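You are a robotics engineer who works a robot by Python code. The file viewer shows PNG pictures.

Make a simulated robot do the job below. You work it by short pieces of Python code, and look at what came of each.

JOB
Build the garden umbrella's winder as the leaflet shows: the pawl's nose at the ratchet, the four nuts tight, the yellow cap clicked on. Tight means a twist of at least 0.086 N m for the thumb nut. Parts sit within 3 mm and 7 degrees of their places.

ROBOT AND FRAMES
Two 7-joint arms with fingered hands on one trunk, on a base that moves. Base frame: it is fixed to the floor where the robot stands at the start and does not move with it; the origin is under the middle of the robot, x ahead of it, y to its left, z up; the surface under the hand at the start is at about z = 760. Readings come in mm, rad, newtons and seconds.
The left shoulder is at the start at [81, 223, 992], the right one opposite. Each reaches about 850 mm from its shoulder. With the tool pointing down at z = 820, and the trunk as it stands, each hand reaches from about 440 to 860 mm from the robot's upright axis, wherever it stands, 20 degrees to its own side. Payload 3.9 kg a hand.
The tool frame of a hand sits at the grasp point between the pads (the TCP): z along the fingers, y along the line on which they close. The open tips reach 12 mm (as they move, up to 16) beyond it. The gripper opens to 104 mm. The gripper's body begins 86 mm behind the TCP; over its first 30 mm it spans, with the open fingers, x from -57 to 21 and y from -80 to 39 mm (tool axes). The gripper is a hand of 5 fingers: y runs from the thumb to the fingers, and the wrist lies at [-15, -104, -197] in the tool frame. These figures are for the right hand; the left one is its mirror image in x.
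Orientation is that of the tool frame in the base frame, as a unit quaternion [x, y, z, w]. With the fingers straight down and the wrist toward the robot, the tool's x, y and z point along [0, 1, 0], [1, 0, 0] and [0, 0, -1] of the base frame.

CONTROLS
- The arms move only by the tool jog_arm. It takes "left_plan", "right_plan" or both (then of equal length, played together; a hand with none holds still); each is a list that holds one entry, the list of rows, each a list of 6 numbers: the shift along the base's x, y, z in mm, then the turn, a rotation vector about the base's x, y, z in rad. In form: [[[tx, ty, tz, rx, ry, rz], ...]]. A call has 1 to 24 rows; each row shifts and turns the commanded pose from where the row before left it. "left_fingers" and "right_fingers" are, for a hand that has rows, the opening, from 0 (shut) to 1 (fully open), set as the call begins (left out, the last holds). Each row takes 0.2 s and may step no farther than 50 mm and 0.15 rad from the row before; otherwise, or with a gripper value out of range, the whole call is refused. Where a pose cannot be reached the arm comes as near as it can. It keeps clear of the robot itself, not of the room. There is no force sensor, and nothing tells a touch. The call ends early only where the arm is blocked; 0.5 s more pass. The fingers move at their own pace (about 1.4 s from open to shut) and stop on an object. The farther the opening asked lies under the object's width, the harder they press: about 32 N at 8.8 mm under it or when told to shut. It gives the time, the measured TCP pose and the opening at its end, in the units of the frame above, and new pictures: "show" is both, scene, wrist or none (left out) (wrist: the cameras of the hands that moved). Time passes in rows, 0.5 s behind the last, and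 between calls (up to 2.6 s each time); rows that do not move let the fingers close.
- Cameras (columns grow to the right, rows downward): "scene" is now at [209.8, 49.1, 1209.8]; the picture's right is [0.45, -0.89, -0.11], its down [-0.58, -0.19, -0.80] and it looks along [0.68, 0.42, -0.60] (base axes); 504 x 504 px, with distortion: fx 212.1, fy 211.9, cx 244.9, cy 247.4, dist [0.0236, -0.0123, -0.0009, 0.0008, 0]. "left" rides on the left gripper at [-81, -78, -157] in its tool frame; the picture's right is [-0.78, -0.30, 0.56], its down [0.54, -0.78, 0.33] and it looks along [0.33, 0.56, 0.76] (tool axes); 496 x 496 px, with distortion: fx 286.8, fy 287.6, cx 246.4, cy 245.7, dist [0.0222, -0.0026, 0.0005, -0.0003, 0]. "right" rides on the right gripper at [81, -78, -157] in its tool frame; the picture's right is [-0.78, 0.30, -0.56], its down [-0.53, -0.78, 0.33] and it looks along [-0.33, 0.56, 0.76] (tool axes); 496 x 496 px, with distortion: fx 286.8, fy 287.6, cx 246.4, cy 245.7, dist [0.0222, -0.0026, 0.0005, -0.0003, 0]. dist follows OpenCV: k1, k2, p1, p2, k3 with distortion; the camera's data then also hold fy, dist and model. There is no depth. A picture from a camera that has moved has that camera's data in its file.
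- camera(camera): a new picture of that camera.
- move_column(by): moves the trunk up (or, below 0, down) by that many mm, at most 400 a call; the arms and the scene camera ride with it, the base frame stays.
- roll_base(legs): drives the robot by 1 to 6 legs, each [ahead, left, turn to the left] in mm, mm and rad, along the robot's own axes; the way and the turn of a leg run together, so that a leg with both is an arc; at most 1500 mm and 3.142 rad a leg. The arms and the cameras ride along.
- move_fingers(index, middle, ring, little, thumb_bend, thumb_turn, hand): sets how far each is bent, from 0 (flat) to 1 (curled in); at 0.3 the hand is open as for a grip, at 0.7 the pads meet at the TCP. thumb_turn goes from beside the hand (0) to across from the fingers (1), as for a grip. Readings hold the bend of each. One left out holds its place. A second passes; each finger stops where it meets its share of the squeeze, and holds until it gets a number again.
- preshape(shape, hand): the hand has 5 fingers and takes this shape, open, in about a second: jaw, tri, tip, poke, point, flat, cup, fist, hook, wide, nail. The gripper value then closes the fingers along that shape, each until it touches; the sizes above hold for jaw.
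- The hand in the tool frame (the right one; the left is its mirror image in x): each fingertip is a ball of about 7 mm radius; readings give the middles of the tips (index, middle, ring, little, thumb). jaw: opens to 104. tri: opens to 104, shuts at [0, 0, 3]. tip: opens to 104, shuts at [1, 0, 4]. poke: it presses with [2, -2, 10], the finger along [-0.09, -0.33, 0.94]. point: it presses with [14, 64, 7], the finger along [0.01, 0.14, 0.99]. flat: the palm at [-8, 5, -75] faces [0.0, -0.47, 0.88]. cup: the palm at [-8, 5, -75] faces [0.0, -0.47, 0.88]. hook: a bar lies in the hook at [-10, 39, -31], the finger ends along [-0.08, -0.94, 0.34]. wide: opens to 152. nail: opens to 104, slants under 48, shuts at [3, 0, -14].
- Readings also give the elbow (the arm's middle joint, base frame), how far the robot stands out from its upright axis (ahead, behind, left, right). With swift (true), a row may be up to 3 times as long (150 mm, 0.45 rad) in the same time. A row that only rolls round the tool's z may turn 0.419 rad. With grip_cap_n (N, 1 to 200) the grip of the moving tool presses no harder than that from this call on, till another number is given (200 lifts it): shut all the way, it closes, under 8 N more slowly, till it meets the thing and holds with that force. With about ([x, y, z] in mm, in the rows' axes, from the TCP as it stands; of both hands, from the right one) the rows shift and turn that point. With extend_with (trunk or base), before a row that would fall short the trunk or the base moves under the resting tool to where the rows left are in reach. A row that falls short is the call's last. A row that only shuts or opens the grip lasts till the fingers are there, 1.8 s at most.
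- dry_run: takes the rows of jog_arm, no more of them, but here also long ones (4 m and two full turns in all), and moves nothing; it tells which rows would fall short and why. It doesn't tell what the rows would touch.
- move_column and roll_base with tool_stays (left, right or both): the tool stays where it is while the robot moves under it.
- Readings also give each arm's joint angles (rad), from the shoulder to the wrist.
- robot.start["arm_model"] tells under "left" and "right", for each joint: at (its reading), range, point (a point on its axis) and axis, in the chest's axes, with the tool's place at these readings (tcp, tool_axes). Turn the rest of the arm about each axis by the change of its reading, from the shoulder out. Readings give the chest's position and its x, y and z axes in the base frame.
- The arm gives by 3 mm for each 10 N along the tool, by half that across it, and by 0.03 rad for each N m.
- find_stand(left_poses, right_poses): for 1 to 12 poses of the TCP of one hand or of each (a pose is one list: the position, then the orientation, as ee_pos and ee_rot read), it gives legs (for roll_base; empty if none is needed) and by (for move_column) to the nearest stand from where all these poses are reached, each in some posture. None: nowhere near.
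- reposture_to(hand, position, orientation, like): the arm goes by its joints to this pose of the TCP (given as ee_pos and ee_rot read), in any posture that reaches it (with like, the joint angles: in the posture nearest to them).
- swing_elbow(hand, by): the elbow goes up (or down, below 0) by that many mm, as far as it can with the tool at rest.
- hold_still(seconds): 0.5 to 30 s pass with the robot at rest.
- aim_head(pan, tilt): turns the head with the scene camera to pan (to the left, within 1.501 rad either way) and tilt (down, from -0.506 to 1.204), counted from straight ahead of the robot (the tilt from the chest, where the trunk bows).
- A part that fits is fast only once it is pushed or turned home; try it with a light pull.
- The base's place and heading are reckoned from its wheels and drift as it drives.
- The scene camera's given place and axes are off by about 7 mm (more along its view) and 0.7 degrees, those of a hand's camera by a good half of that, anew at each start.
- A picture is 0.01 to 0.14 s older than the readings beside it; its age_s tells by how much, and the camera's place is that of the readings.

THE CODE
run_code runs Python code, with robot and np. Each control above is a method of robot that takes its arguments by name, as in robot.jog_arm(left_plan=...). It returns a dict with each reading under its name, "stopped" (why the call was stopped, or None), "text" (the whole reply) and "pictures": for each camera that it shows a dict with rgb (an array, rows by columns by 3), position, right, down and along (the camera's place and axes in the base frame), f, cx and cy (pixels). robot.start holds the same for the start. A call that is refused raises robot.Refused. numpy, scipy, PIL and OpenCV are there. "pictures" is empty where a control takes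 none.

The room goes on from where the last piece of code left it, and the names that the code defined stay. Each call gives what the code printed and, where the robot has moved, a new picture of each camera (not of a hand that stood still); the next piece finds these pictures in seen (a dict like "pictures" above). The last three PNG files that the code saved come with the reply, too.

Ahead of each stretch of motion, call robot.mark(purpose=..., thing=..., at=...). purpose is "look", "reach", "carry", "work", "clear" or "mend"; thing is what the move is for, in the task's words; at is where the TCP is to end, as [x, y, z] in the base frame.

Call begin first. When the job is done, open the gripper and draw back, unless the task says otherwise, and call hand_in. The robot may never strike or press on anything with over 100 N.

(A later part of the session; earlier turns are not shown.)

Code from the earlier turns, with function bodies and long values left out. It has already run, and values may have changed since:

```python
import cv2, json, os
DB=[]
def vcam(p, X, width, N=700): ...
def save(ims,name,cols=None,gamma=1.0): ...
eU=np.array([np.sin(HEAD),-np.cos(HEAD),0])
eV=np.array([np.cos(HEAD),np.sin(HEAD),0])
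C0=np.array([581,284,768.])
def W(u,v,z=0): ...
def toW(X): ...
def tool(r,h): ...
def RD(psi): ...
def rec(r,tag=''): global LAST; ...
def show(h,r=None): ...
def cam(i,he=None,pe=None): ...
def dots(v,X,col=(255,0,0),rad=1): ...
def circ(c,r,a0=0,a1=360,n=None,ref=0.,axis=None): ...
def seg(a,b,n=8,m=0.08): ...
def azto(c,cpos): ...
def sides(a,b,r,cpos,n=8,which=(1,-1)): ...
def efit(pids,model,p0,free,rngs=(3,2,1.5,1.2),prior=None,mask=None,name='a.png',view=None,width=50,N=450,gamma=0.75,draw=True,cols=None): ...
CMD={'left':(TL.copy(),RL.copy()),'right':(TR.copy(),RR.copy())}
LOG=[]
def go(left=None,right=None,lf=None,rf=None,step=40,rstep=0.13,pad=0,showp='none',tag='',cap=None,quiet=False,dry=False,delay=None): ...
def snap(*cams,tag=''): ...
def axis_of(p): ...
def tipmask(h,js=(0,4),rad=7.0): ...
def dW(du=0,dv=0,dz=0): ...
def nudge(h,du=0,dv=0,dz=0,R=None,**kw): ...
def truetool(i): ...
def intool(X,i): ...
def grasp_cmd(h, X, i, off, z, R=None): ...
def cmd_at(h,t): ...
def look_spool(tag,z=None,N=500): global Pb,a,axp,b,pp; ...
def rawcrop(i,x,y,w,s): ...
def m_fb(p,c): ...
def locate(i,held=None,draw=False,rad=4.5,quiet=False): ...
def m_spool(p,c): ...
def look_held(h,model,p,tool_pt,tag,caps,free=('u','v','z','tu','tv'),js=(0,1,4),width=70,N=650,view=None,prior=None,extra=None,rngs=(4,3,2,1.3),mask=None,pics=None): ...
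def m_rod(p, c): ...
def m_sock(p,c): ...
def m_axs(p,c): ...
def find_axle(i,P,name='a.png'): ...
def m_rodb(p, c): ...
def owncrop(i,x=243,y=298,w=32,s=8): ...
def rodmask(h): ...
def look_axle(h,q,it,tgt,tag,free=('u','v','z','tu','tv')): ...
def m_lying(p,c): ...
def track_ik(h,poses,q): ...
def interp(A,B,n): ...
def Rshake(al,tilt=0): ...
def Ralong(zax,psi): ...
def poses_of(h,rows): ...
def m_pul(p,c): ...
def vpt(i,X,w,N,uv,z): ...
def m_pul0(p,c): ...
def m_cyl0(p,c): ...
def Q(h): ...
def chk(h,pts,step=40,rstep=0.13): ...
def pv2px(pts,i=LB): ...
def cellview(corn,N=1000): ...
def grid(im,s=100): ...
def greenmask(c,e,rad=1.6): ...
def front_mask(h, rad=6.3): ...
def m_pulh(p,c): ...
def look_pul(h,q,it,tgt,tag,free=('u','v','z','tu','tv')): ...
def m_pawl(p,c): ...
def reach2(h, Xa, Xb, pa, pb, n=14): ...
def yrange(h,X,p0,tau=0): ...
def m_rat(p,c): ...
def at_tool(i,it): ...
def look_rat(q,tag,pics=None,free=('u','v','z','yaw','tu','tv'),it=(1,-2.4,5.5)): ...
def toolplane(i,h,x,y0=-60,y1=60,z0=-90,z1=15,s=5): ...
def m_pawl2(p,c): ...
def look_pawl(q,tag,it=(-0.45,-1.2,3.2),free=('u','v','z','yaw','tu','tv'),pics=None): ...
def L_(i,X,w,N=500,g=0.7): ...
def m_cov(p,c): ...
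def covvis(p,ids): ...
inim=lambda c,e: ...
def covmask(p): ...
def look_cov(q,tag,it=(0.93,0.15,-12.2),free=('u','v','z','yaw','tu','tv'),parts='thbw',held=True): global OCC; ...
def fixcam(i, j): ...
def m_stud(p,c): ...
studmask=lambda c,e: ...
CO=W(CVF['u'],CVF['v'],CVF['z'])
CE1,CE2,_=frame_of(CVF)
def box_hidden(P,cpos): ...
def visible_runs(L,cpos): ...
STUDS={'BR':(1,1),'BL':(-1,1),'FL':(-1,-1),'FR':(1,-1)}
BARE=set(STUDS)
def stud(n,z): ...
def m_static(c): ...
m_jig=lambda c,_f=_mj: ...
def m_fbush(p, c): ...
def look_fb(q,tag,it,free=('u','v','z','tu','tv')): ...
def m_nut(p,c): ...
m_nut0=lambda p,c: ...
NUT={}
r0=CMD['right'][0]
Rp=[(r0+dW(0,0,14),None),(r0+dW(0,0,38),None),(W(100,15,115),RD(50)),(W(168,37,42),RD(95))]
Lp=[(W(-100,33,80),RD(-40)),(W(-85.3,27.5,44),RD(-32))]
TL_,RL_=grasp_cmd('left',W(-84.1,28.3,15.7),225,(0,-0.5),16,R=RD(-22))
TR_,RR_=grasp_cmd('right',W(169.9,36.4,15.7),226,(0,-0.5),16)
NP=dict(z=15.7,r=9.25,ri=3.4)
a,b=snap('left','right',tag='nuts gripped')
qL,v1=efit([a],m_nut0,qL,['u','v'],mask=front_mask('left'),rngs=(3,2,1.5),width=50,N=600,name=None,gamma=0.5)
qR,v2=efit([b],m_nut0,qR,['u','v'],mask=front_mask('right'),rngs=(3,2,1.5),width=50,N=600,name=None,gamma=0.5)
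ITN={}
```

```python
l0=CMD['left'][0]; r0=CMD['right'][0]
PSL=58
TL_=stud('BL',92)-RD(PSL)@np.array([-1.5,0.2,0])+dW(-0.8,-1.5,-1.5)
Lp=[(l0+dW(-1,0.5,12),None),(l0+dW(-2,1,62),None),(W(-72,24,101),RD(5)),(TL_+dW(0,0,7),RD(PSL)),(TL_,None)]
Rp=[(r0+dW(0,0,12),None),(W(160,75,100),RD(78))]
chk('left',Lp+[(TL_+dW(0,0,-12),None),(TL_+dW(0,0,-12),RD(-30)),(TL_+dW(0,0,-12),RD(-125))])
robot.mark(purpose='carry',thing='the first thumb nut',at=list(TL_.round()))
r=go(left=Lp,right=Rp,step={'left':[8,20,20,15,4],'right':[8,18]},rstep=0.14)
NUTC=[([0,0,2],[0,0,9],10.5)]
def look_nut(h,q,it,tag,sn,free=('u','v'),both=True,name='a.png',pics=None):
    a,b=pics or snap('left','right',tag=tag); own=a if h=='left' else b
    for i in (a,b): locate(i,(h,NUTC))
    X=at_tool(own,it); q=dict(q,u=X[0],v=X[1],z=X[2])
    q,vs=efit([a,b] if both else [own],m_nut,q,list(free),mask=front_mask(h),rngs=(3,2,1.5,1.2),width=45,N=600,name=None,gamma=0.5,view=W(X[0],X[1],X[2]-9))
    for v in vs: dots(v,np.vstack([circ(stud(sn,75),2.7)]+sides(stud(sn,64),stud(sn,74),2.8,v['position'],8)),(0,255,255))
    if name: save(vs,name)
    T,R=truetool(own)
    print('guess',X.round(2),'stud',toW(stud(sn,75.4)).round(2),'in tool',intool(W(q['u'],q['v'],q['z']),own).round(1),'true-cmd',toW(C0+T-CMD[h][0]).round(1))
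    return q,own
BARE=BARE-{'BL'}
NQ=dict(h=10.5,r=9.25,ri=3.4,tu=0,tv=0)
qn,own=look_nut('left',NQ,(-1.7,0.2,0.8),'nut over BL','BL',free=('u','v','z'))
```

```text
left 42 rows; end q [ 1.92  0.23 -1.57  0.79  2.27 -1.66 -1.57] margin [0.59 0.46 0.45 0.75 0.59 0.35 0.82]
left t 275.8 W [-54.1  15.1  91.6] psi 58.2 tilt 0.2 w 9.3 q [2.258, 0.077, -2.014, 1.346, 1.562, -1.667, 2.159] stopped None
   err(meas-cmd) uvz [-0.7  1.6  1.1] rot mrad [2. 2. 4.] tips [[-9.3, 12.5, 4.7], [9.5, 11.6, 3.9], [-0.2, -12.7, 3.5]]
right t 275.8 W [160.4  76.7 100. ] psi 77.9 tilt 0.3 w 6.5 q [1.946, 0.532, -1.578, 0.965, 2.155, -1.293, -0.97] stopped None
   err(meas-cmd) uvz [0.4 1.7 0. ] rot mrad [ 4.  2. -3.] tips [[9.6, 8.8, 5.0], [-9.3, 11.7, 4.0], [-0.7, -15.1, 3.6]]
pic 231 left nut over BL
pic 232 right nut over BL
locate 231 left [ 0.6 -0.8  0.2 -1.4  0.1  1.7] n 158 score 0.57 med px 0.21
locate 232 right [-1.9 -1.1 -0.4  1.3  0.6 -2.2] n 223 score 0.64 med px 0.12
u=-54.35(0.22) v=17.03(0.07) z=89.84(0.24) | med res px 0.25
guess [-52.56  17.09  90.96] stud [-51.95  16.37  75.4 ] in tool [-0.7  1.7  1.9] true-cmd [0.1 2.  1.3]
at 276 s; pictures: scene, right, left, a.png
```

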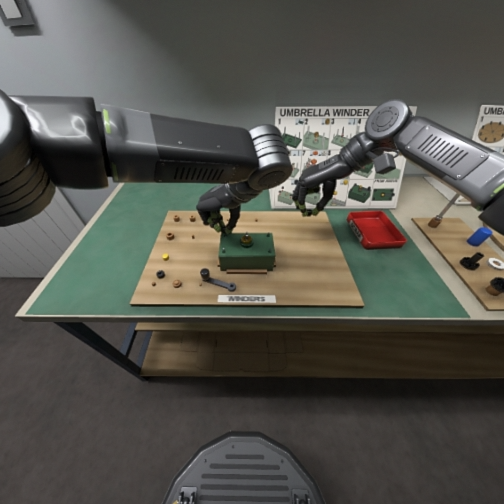

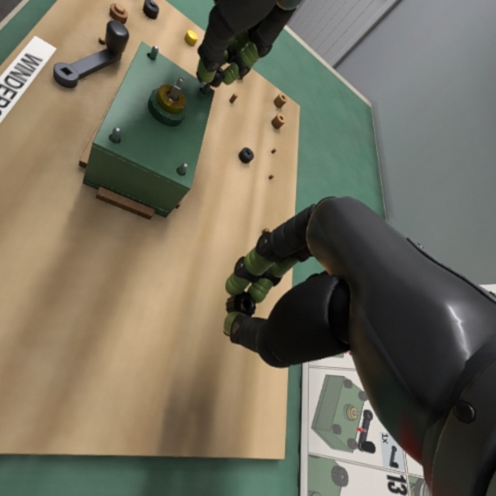

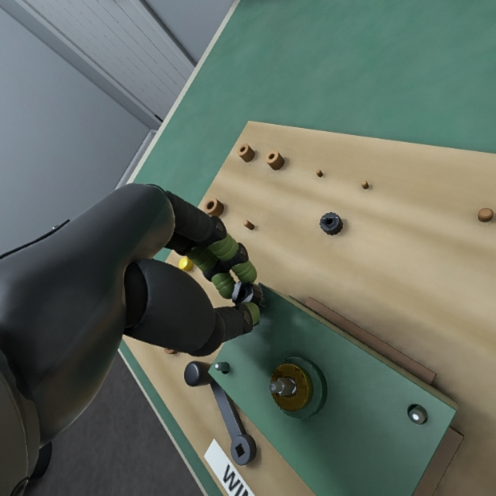

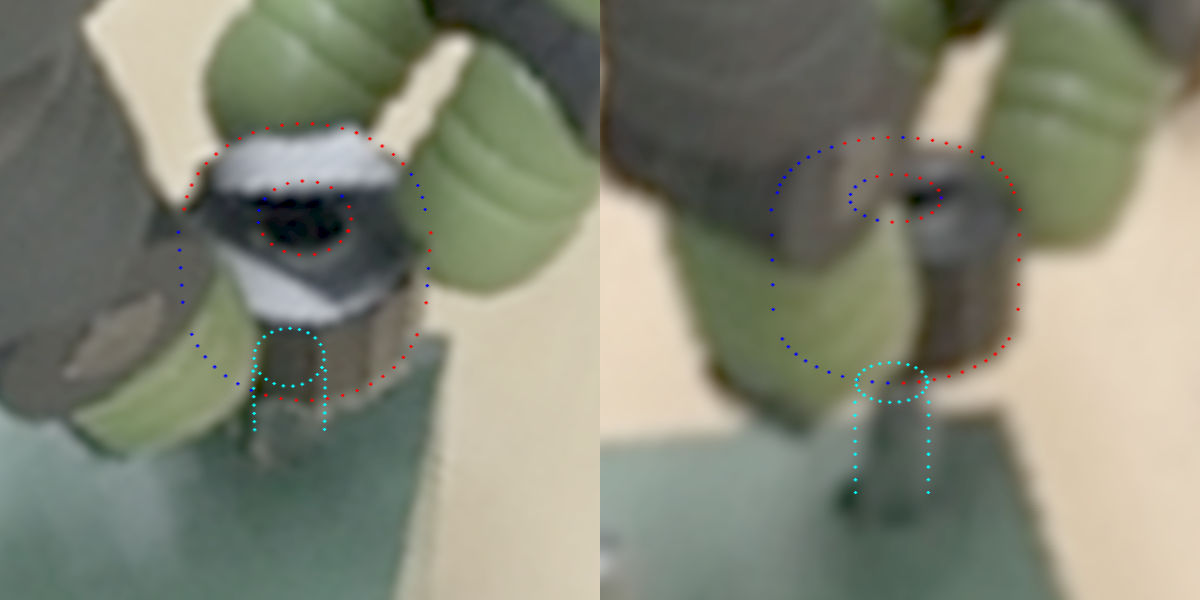

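```python
def m_nut(p,c):
    o=W(p['u'],p['v'],p['z']); ax=axis_of(p); a=azto(o,c['position']); b=o-ax*p['h']
    L=[circ(o,p['r']-0.3,95,265,ref=a,n=24,axis=ax),circ(b,p['r']-0.1,-70,70,ref=a,n=20,axis=ax)]+sides(b,o,p['r'],c['position'],5)
    if p.get('near',1): L.append(circ(o,p['r']-0.3,-75,75,ref=a,n=20,axis=ax))
    if p.get('ri'): L.append(circ(o-0.5*ax,p['ri'],n=20,axis=ax))
    return L
r=nudge('left',2.0,-0.7,-2.7,step=2,pad=0)
NQ=dict(h=10.8,r=9.2,ri=3.4,tu=0,tv=0)
qn,own=look_nut('left',NQ,(-0.8,1.6,2.0),'nut at BL','BL',free=('u','v','z'))
```

```text
left t 276.5 W [-50.3  15.5  89.8] psi 58.2 tilt 0.2 w 9.3 q [2.253, 0.072, -2.014, 1.342, 1.56, -1.665, 2.164] stopped None
   err(meas-cmd) uvz [1.  2.7 2. ] rot mrad [2. 2. 4.] tips [[-9.3, 12.5, 4.7], [9.5, 11.6, 3.9], [-0.2, -12.7, 3.5]]
pic 233 left nut at BL
pic 234 right nut at BL
locate 233 left [-0.5  0.8 -1.5  1.2  1.2 -4.4] n 155 score 0.53 med px 0.16
locate 234 right [-1.9 -1.  -0.4  1.1  0.6 -1.7] n 219 score 0.62 med px 0.14
u=-51.10(0.30) v=16.92(0.08) z=88.05(0.34) | med res px 0.28
guess [-52.15  16.6   86.32] stud [-51.95  16.37  75.4 ] in tool [-1.6  0.9  0.3] true-cmd [0.2 2.3 0.5]
at 277 s; pictures: scene, a.png
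```

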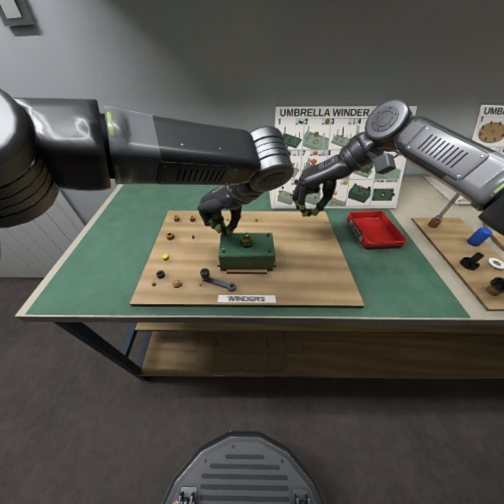

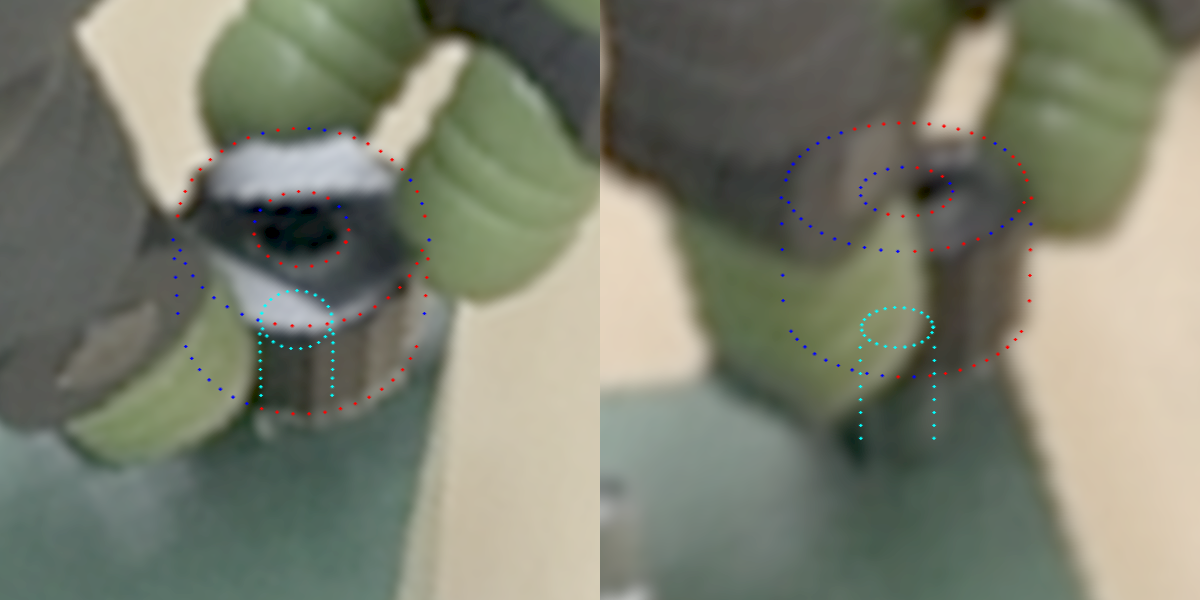

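```python
robot.mark(purpose='work',thing='the first thumb nut',at=list((CMD['left'][0]+dW(0,0,-5)).round()))
r=nudge('left',-0.1,-0.3,-5,step=1.7)
qn,own=look_nut('left',NQ,(-1.1,1.3,1.3),'nut on BL','BL',free=('u','v','z'))
```

```text
left t 277.6 W [-51.5  16.1  83.2] psi 58.2 tilt 0.2 w 8.9 q [2.244, 0.073, -2.018, 1.351, 1.553, -1.66, 2.175] stopped None
   err(meas-cmd) uvz [0.  3.6 0.4] rot mrad [2. 2. 4.] tips [[-9.3, 12.5, 4.7], [8.0, 11.7, 4.7], [-0.2, -12.7, 3.5]]
pic 235 left nut on BL
pic 236 right nut on BL
locate 235 left [-1.5  0.2  0.5 -0.9 -0.6  1.7] n 150 score 0.50 med px 0.21
locate 236 right [-1.9 -1.1 -0.6  1.5  0.9 -1.8] n 217 score 0.61 med px 0.15
u=-52.39(0.30) v=16.95(0.08) z=81.43(0.36) | med res px 0.26
guess [-52.42  16.27  82.39] stud [-51.95  16.37  75.4 ] in tool [-1.7  1.6  2.3] true-cmd [-0.4  2.2  0.9]
at 278 s; pictures: scene, left, a.png
```

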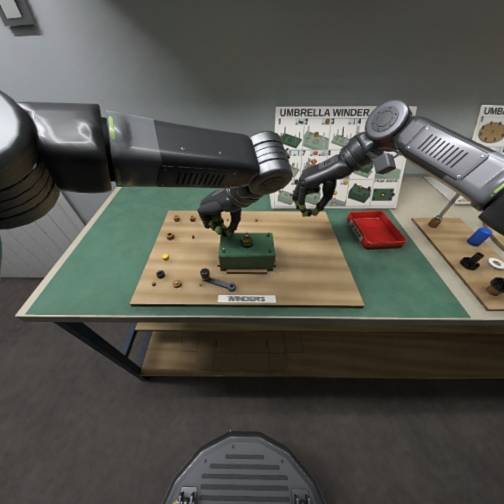

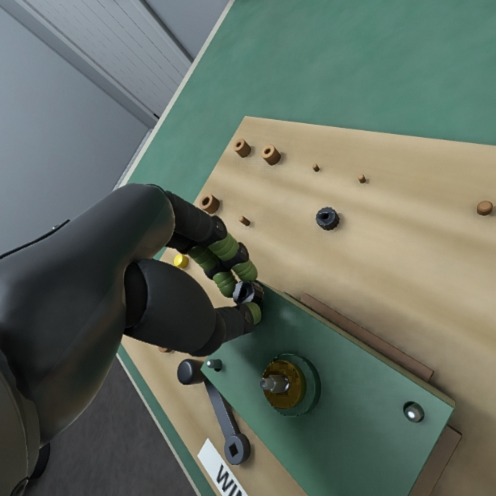

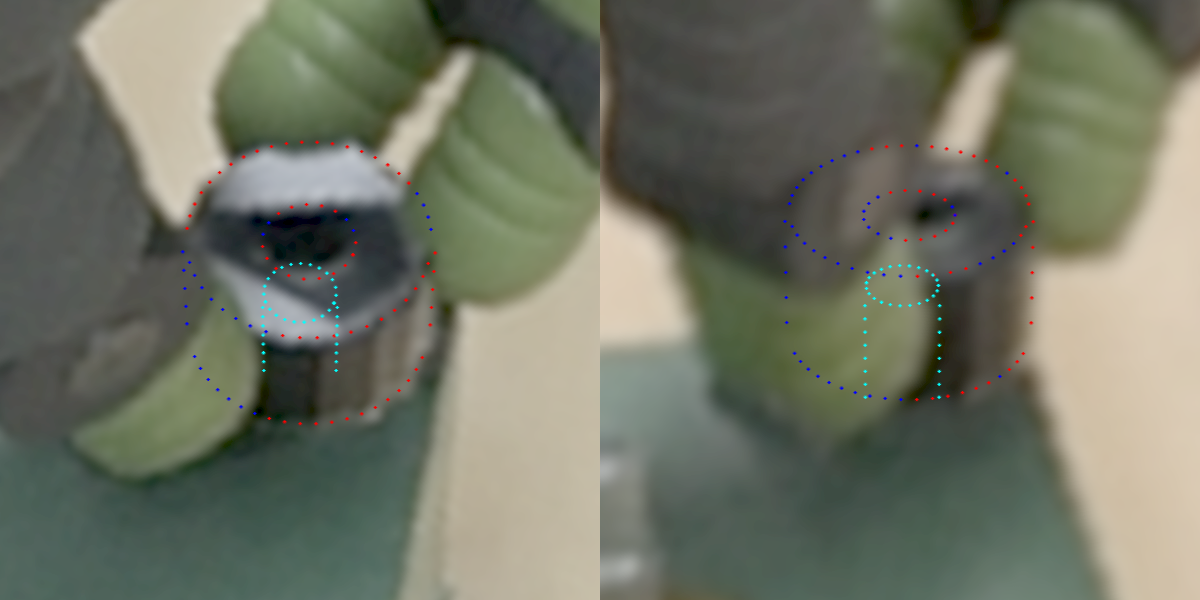

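```python
r=nudge('left',0.1,-0.4,-4,step=1.4)
qn,own=look_nut('left',NQ,(-1.3,1.5,1.8),'nut on BL 2','BL',free=('u','v','z'))
```

```text
left t 278.7 W [-51.   13.6  80.8] psi 58.1 tilt 0.0 w 9.6 q [2.238, 0.072, -2.019, 1.354, 1.548, -1.656, 2.18] stopped None
   err(meas-cmd) uvz [0.4 1.5 2. ] rot mrad [0. 0. 1.] tips [[-9.3, 12.5, 4.7], [8.4, 11.3, 4.1], [-0.2, -12.7, 3.5]]
pic 237 left nut on BL 2
pic 238 right nut on BL 2
locate 237 left [ 1.1  0.6 -0.8  0.7 -1.2  3.1] n 150 score 0.55 med px 0.27
locate 238 right [-1.6 -0.6 -0.4  0.8  1.5 -1.6] n 213 score 0.65 med px 0.17
u=-51.87(0.30) v=16.93(0.07) z=78.46(0.35) | med res px 0.27
guess [-52.04  16.59  78.23] stud [-51.95  16.37  75.4 ] in tool [-1.7  1.5  1.6] true-cmd [-0.1  2.6  1.2]
at 279 s; pictures: scene, left, a.png
```

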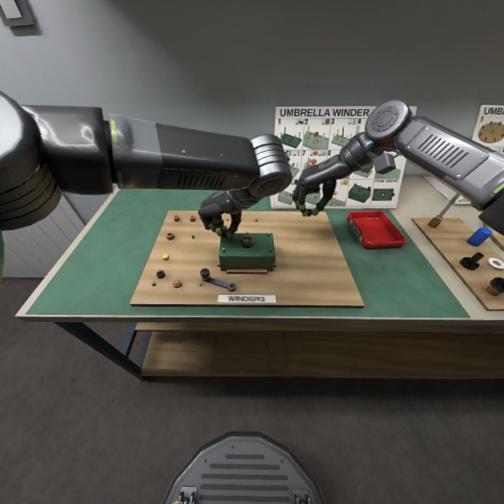

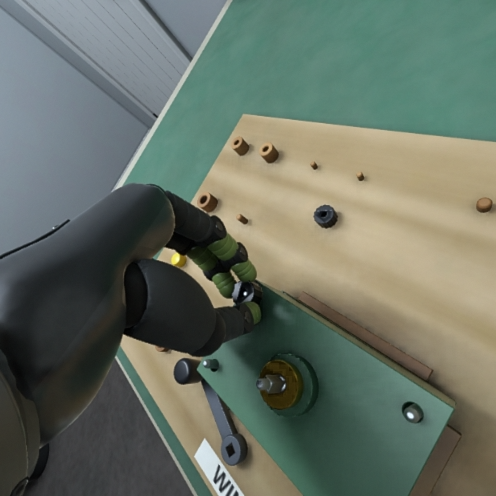

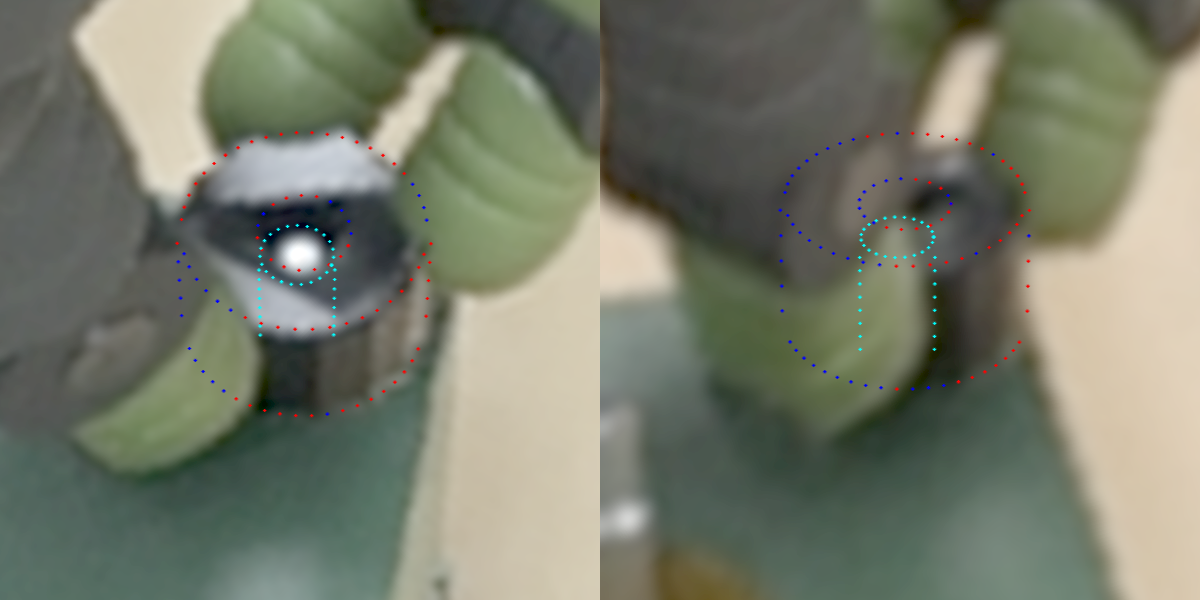

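```python
r=nudge('left',0,-0.2,-3,step=1.5)
qn,own=look_nut('left',NQ,(-1.5,1.5,1.6),'nut on BL 3','BL',free=('u','v','z'))
def nutcrop(i,s=12,w=44,g=0.5,x=243,y=294):
    im=DB[i]['rgb']; M=np.float32([[s,0,-(x-w/2)*s],[0,s,-(y-w/2)*s]]); o=cv2.warpAffine(im,M,(w*s,w*s),flags=cv2.INTER_LANCZOS4); return (255*(o/255.)**g).astype(np.uint8)
save([nutcrop(i) for i in (235,237,own)],'b.png')
```

```text
left t 279.6 W [-50.1  13.4  81.5] psi 58.2 tilt 0.1 w 9.3 q [2.236, 0.073, -2.019, 1.358, 1.546, -1.656, 2.187] stopped None
   err(meas-cmd) uvz [1.3 1.5 5.7] rot mrad [-0. -2.  4.] tips [[-9.3, 12.5, 4.7], [8.4, 11.3, 4.1], [-0.2, -12.7, 3.5]]
pic 239 left nut on BL 3
pic 240 right nut on BL 3
locate 239 left [ 0.7  1.5 -2.1  1.1 -1.4  1.1] n 150 score 0.52 med px 0.22
locate 240 right [-1.8 -0.7 -0.4  0.9  1.5 -2.4] n 214 score 0.67 med px 0.16
u=-52.17(0.24) v=16.99(0.07) z=78.03(0.28) | med res px 0.25
guess [-52.01  16.45  77.82] stud [-51.95  16.37  75.4 ] in tool [-1.9  1.9  1.4] true-cmd [-0.2  2.5  3.6]
at 280 s; pictures: scene, a.png, b.png
```

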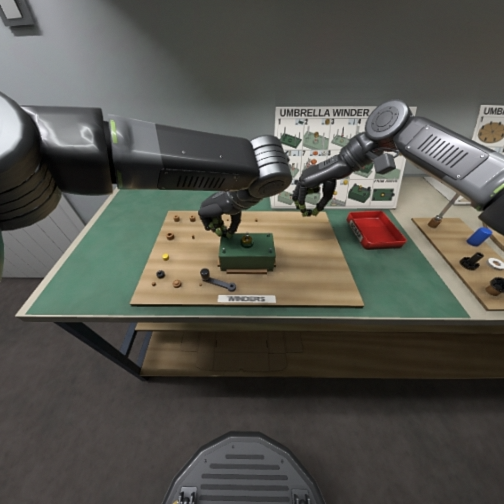

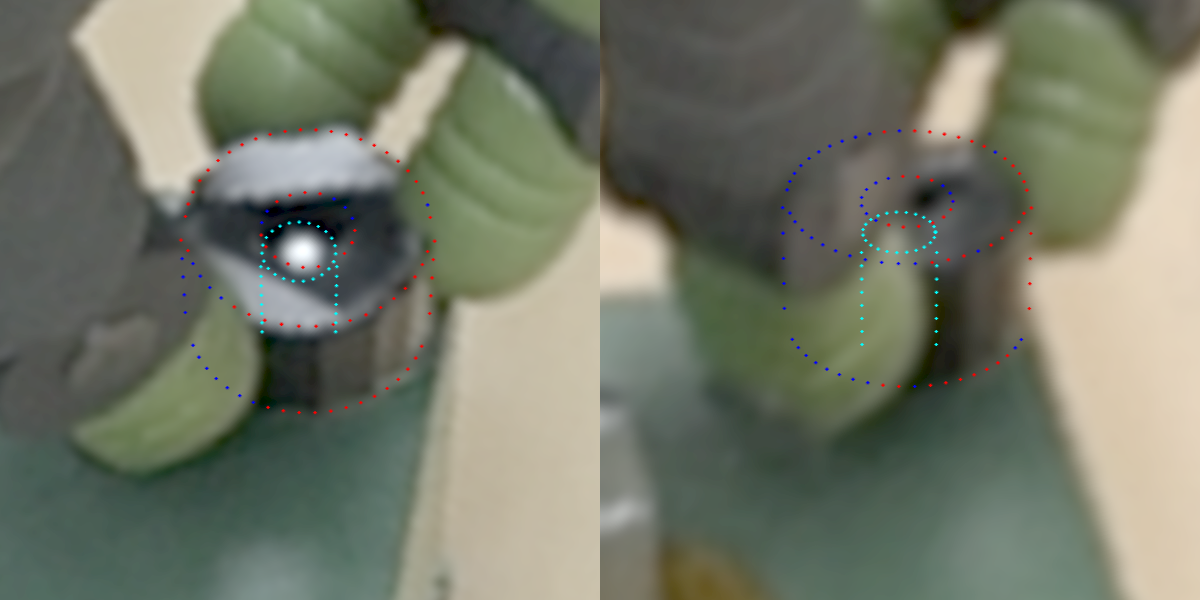

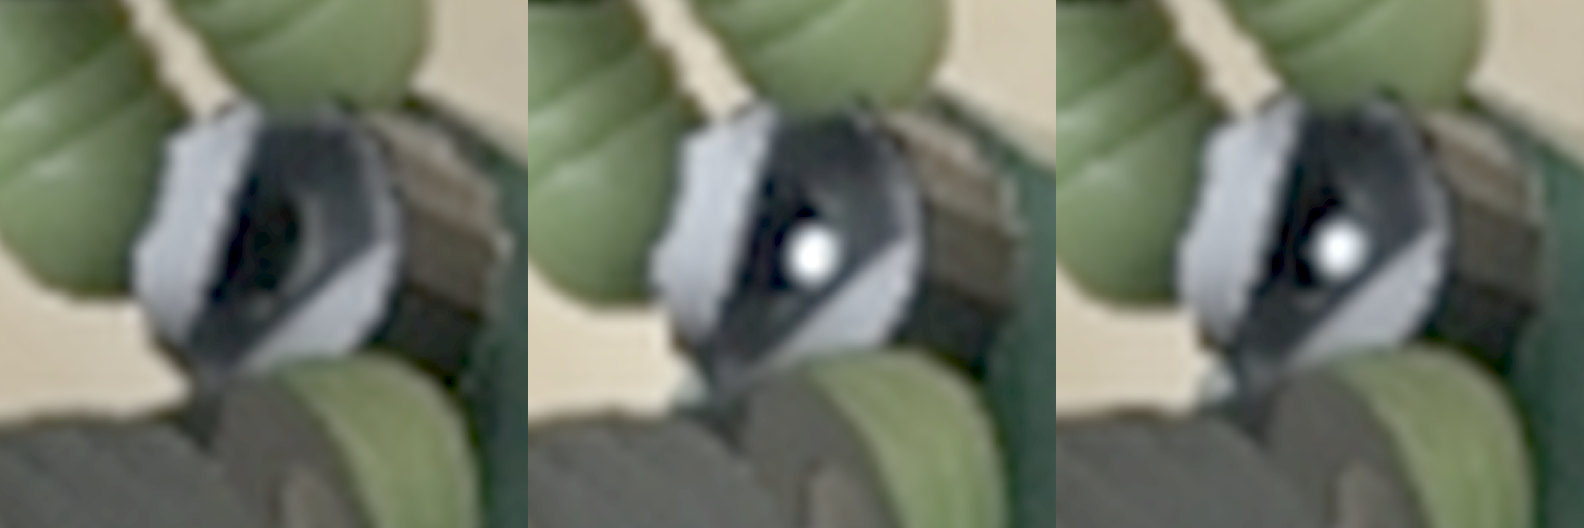

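```python
def psi_of(h):
    R=CMD[h][1]; return np.degrees(np.arctan2(-(R[:,1]@eU),R[:,1]@eV))
def arc(h,sn,p0,p1,it,e1,z1,lift=None,dstep=8.3):
    # poses that turn the hand about the stud's axis, blending from the present command to the wanted one
    n=int(np.ceil(abs(p1-p0)/dstep)); T0=CMD[h][0]; it=np.array([it[0],it[1],0.]); S=stud(sn,0)
    o0=T0-(S-RD(p0)@it); o1=dW(-e1[0],-e1[1],z1); P=[]
    for k in range(1,n+1):
        s=k/n; p_=p0+s*(p1-p0); w=min(1,2*s); o=(1-w)*o0+w*o1; o[2]=(1-s)*o0[2]+s*o1[2]
        if lift: o[2]+=lift*min(1,4*s,4*(1-s))
        P.append((S-RD(p_)@it+o,RD(p_)))
    return P
z0=toW(CMD['left'][0])[2]; print(z0)
robot.mark(purpose='work',thing='the first thumb nut',at=list(stud('BL',78).round()))
r=go(left=arc('left','BL',58,-122,(-1.4,1.5),(0.7,1.6),z0+0.2),rstep=0.148,cap=15)
qn,own=look_nut('left',NQ,(-1.5,1.5,1.6),'nut BL turned 180','BL',free=('u','v','z'))
save([nutcrop(i) for i in (239,own)],'b.png')
```

```text
75.79999999999995
left t 284.5 W [-50.9  19.4  79.7] psi -122.0 tilt 0.5 w 8.6 q [1.894, 0.239, -1.508, 0.805, 2.217, -1.644, -1.504] stopped None
   err(meas-cmd) uvz [2.3 2.6 3.7] rot mrad [-8.  2. -1.] tips [[-7.7, 12.2, 4.0], [7.8, 11.0, 4.4], [-0.2, -12.7, 3.5]]
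pic 241 left nut BL turned 180
pic 242 right nut BL turned 180
locate 241 left [-0.8  0.  -1.5 -0.3 -0.2 -5.5] n 135 score 0.66 med px 0.15
locate 242 right [-2.4 -2.2  0.9 -0.9  0.3 -4.1] n 209 score 0.58 med px 0.19
u=-50.93(0.09) v=16.60(0.08) z=77.41(0.11) | med res px 0.12
guess [-50.56  16.52  76.63] stud [-51.95  16.37  75.4 ] in tool [-1.6  1.2  0.8] true-cmd [2.1 1.8 2.2]
at 285 s; pictures: scene, left, a.png, b.png
```

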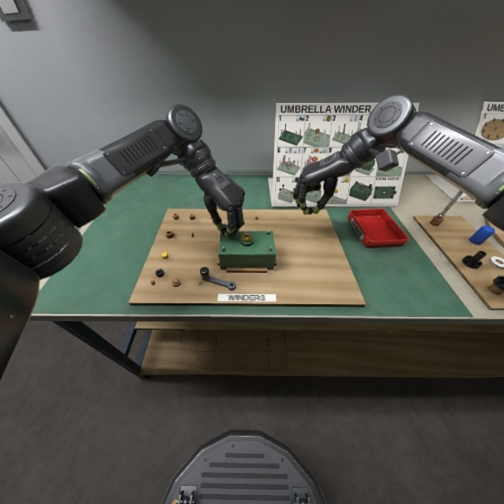

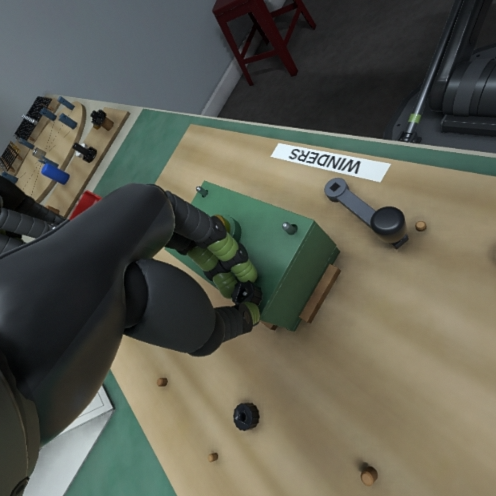

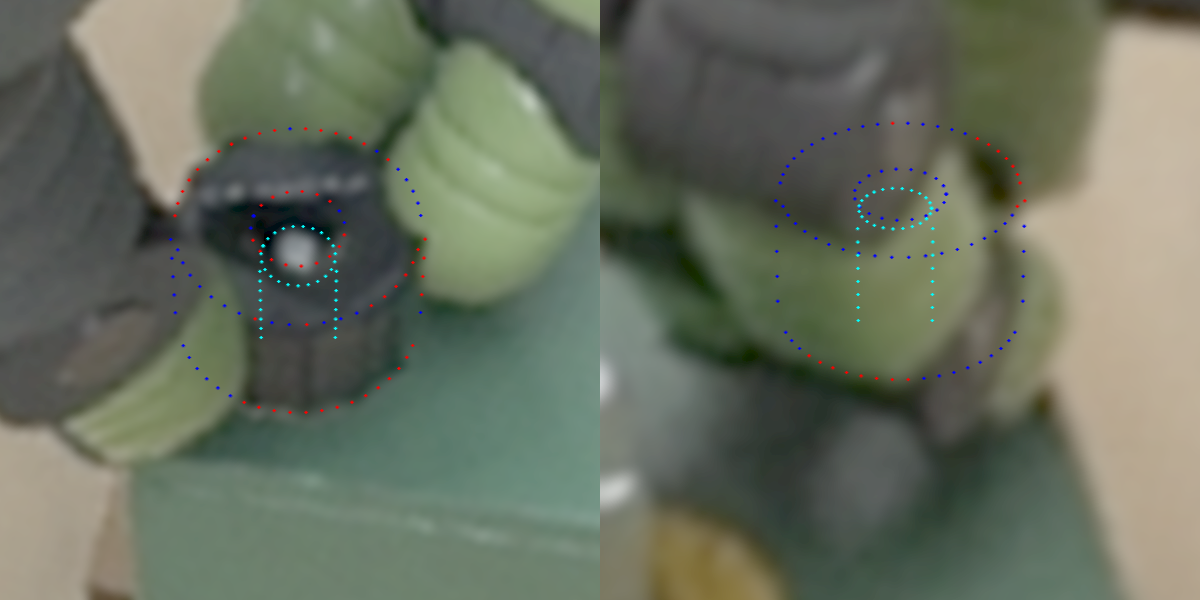

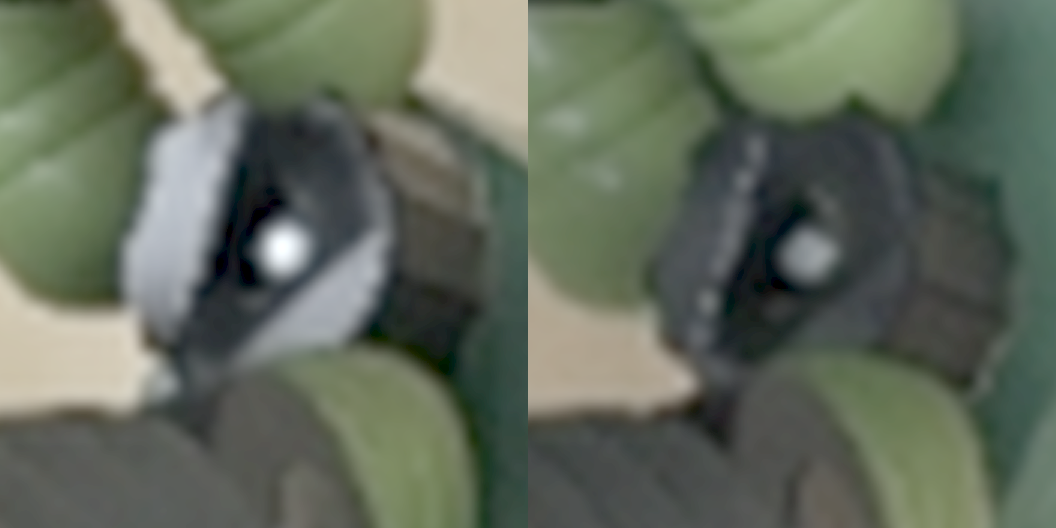

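```python
for h,sn,p0 in (('left','BL',-60),('left','FL',-60),('right','BR',60),('right','FR',60)): print(h,sn,yrange(h,stud(sn,78),p0))
print(LAST["right joints allow a turn about the tool's z of"],[ (k,LAST[k]) for k in LAST if 'allow' in k])
T0=CMD['left'][0]
print(robot.dry_run(left_plan=[[[0,0,0,0,0,np.radians(25)]]*9])['text'])
```

```text
left BL [-147, 117]
left FL [-201, 129]
right BR [-114, 144]
right FR [-129, 192]
Traceback (most recent call last):
  File "code205", line 2, in <module>
    print(LAST["right joints allow a turn about the tool's z of"],[ (k,LAST[k]) for k in LAST if 'allow' in k])
          ~~~~^^^^^^^^^^^^^^^^^^^^^^^^^^^^^^^^^^^^^^^^^^^^^^^^^^^
KeyError: "right joints allow a turn about the tool's z of"
at 285 s; pictures: none, as the robot has not moved
```

```python
def rewind(h,p0,p1,Tend,op=0.33,fast=0.3):
    T0,R0=CMD[h]; tot=np.radians(p1-p0); d=Tend-T0; dz=np.array([0,0,d[2]]); dxy=d-dz
    n=int(np.ceil((tot-0.29)/fast)); s=(tot-0.29)/n
    rows=[list(dz/2)+[0,0,0]]*2+[list(dxy/2)+[0,0,0.145]]+[[0,0,0,0,0,s]]*n+[list(dxy/2)+[0,0,0.145]]
    r=rec(robot.jog_arm(**{h+'_plan':[[[float(x) for x in r_] for r_ in rows]],h+'_fingers':op}))
    CMD[h]=(Tend,RD(p1)); LOG.append((h,CMD[h],r)); show(h,r); T,R=tool(r,h); print('   err',(toW(T)-toW(Tend)).round(1),r['stopped'])
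    if r['stopped']: print(r['text'][:500])
    return r
def gripcmd(sn,psi,e,z,it=(0,0.3)): return stud(sn,z)-RD(psi)@np.array([it[0],it[1],0.])-dW(e[0],e[1],0)
r=rewind('left',-122,90,gripcmd('BL',90,(0,2.2),77.0))
def look_on(h,q,sn,tag,free=('z',),name='a.png',w=50,both=True):
    a,b=snap('left','right',tag=tag); own=a if h=='left' else b
    for i in (a,b): locate(i)
    S=toW(stud(sn,0)); q=dict(q,u=S[0],v=S[1]); ids=[a,b] if both else [own]
    q,vs=efit(ids,m_nut,q,list(free),mask=front_mask(h),rngs=(2,1.5,1.2),width=w,N=600,name=None,gamma=0.5)
    for v in vs: dots(v,circ(stud(sn,75),2.7),(0,255,255))
    save(vs,name); T,R=truetool(own)
    print('stud in tool',intool(stud(sn,q['z']),own).round(1),'true-cmd',toW(C0+T-CMD[h][0]).round(1))
    return q,own
qn,own=look_on('left',dict(NQ,z=77.4),'BL','BL open 1',free=('z','h'))
```

```text
left t 289.4 W [-51.   15.7  78.6] psi 90.1 tilt 0.1 w 33.3 q [2.115, -0.058, -1.936, 0.984, 1.644, -1.957, 2.482] stopped None
   err [0.6 1.5 1.6] None
pic 243 left BL open 1
pic 244 right BL open 1
locate 243 left [ 0.4  1.4 -1.1 -0.2  0.6 -3. ] n 109 score 0.52 med px 0.17
locate 244 right [-2.4 -1.2 -0.5  1.3  0.1 -5.9] n 209 score 0.50 med px 0.17
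z=77.25(0.09) h=11.50(0.23) | med res px 0.29
stud in tool [-0.1 -0.3  0.3] true-cmd [-0.6  2.1  0.5]
at 289 s; pictures: scene, left, a.png
```

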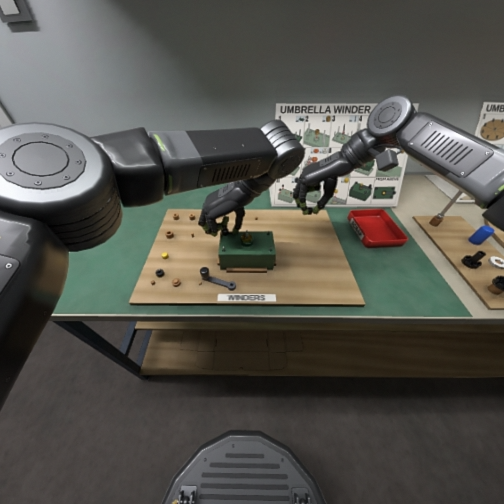

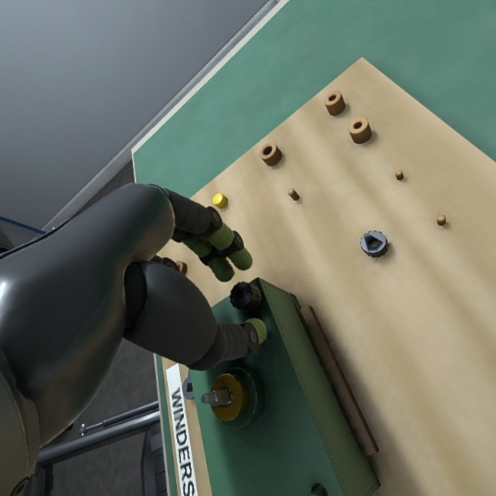

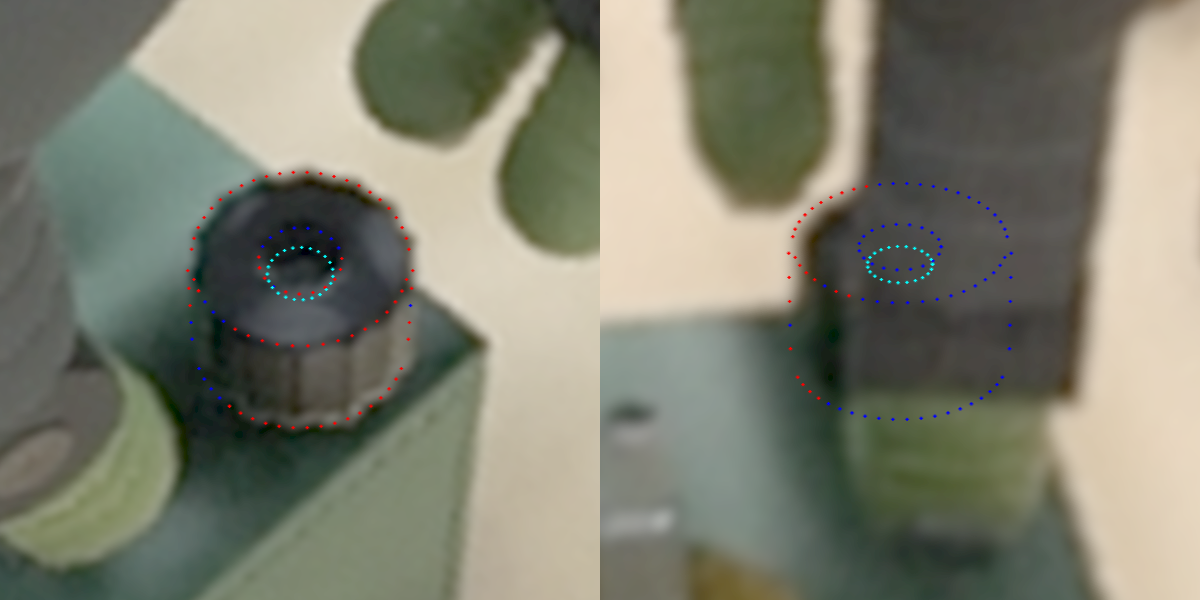

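```python
def stroke(h,sn,p0,p1,it,e1,dz=-0.5,cap=15):
    r=go(**{h:[],h[0]+'f':0},cap=cap,pad=1,quiet=True); i0,=snap(h,tag=sn+' gripped')
    print('gripped',[LAST[h+'_fingertips'][j] for j in (0,1,4)])
    r=go(**{h:arc(h,sn,p0,p1,it,e1,toW(CMD[h][0])[2]+dz,dstep=8.52)},rstep=0.1495)
    return i0
i0=stroke('left','BL',90,-114,(-0.2,0.2),(1.3,1.8),dz=-1.0)
qn,own=look_on('left',dict(qn,z=76.5),'BL','BL turned 2')
save([nutcrop(i) for i in (i0,own)],'b.png')
```

```text
pic 245 left BL gripped
gripped [[-9.3, 10.8, 4.1], [8.6, 11.6, 3.7], [-0.3, -13.6, 3.2]]
left t 296.0 W [-52.8  17.   77.8] psi -113.9 tilt 0.1 w 8.7 q [1.859, 0.307, -1.436, 0.929, 2.142, -1.559, -1.33] stopped None
   err(meas-cmd) uvz [0.5 2.2 1.8] rot mrad [-2.  0.  2.] tips [[-8.7, 10.5, 5.0], [10.3, 11.3, 3.0], [-0.7, -13.4, 2.9]]
pic 246 left BL turned 2
pic 247 right BL turned 2
locate 246 left [-0.2 -0.5 -0.4  1.8 -0.3 -2.2] n 145 score 0.73 med px 0.16
locate 247 right [-2.1 -2.3  1.1 -1.5  0.1  0.1] n 209 score 0.58 med px 0.20
z=76.02(0.14) | med res px 0.22
stud in tool [-0.2  0.5  1.4] true-cmd [1.  1.9 1.4]
at 296 s; pictures: scene, left, a.png, b.png
```

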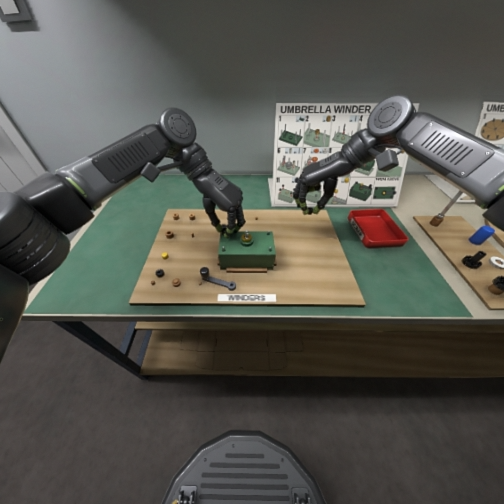

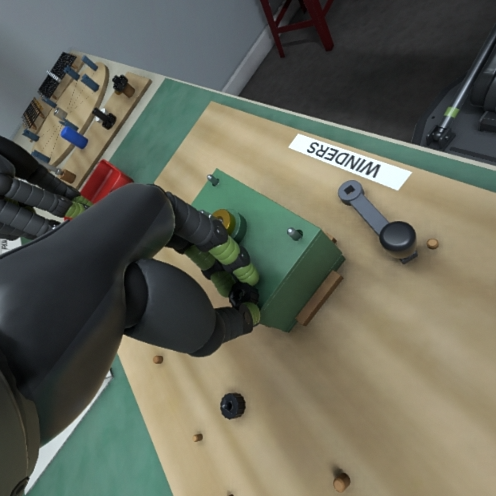

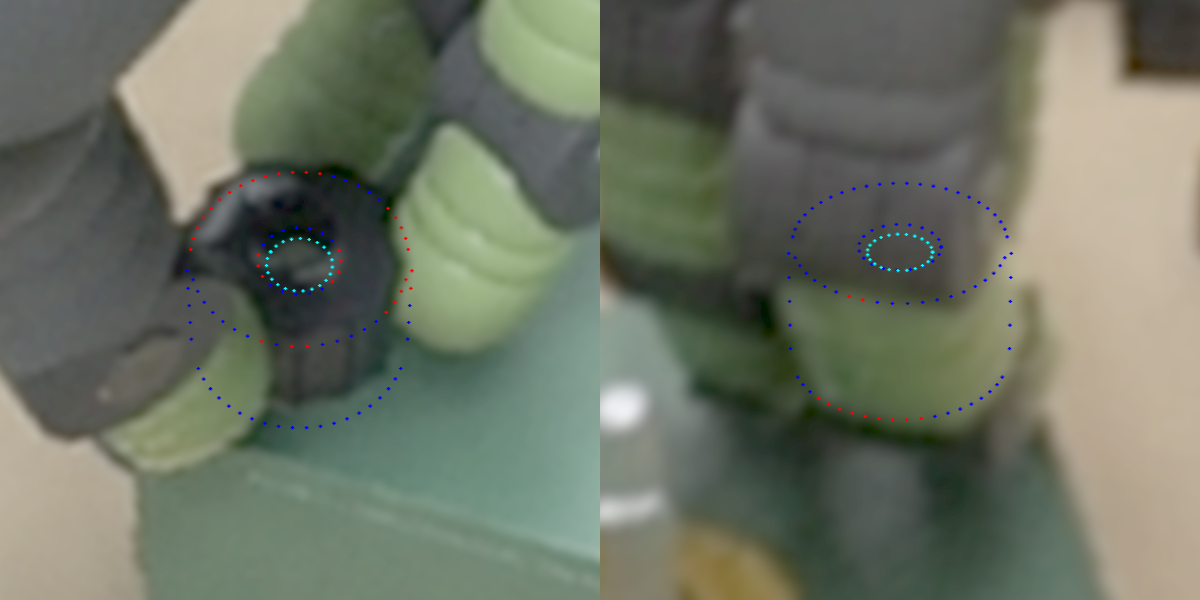

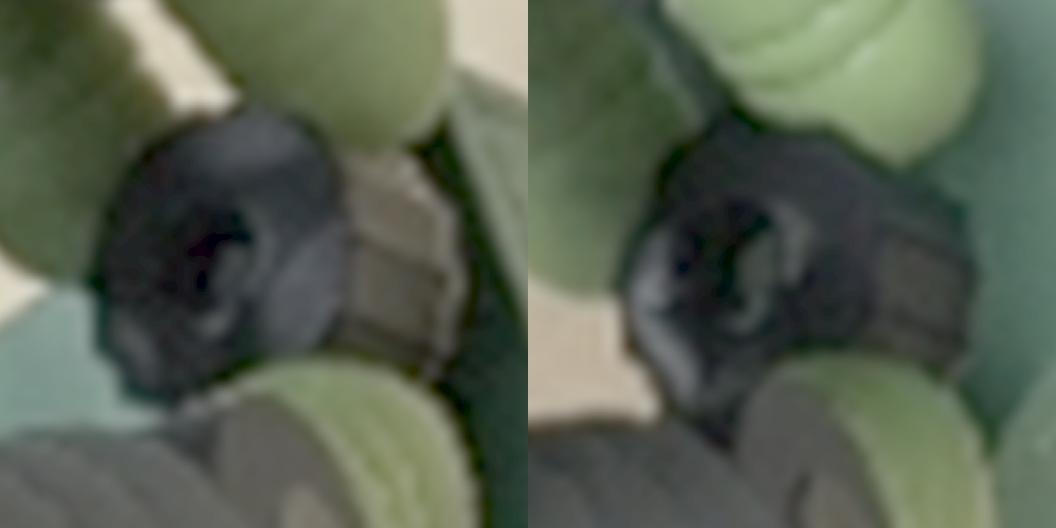

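```python
r=rewind('left',-114,90,gripcmd('BL',90,(-0.3,2.2),76.7))
qn,own=look_on('left',dict(qn,z=76.8,h=11.5),'BL','BL open 2',both=False)
def cmp_on(ids,sn,w=36,N=540,z=70,g=0.45):
    vs=[]
    for i in ids:
        v=vcam(cam(i),stud(sn,z),w,N); v['rgb']=(255*(v['rgb']/255.)**g).astype(np.uint8)
        for zz,col in ((77,(255,0,0)),(63.9,(0,255,255))): dots(v,circ(stud(sn,zz),9,n=24),col)
        k=STUDS[sn]; cn=CO+k[0]*65.9*CE1+k[1]*38.9*CE2; dots(v,np.vstack([seg(cn,cn-k[0]*25*CE1,10,0),seg(cn,cn-k[1]*25*CE2,10,0)]),(255,255,0)); vs.append(v)
    return vs
save(cmp_on([243,own,241,246],'BL'),'b.png',2)
```

```text
left t 300.6 W [-51.7  15.4  80.2] psi 90.2 tilt 0.1 w 34.0 q [2.086, -0.04, -1.857, 0.998, 1.574, -2.004, 2.491] stopped None
   err [-0.3  1.2  3.5] None
pic 248 left BL open 2
pic 249 right BL open 2
locate 248 left [-0.6 -0.5 -1.  -0.7  1.  -1.3] n 109 score 0.54 med px 0.13
locate 249 right [-2.2 -1.6 -0.4  0.3 -0.2 -2.1] n 210 score 0.55 med px 0.14
z=76.51(0.09) | med res px 0.22
stud in tool [-1.7  0.7  2.7] true-cmd [0.1 0.5 2.5]
at 301 s; pictures: scene, left, a.png, b.png
```

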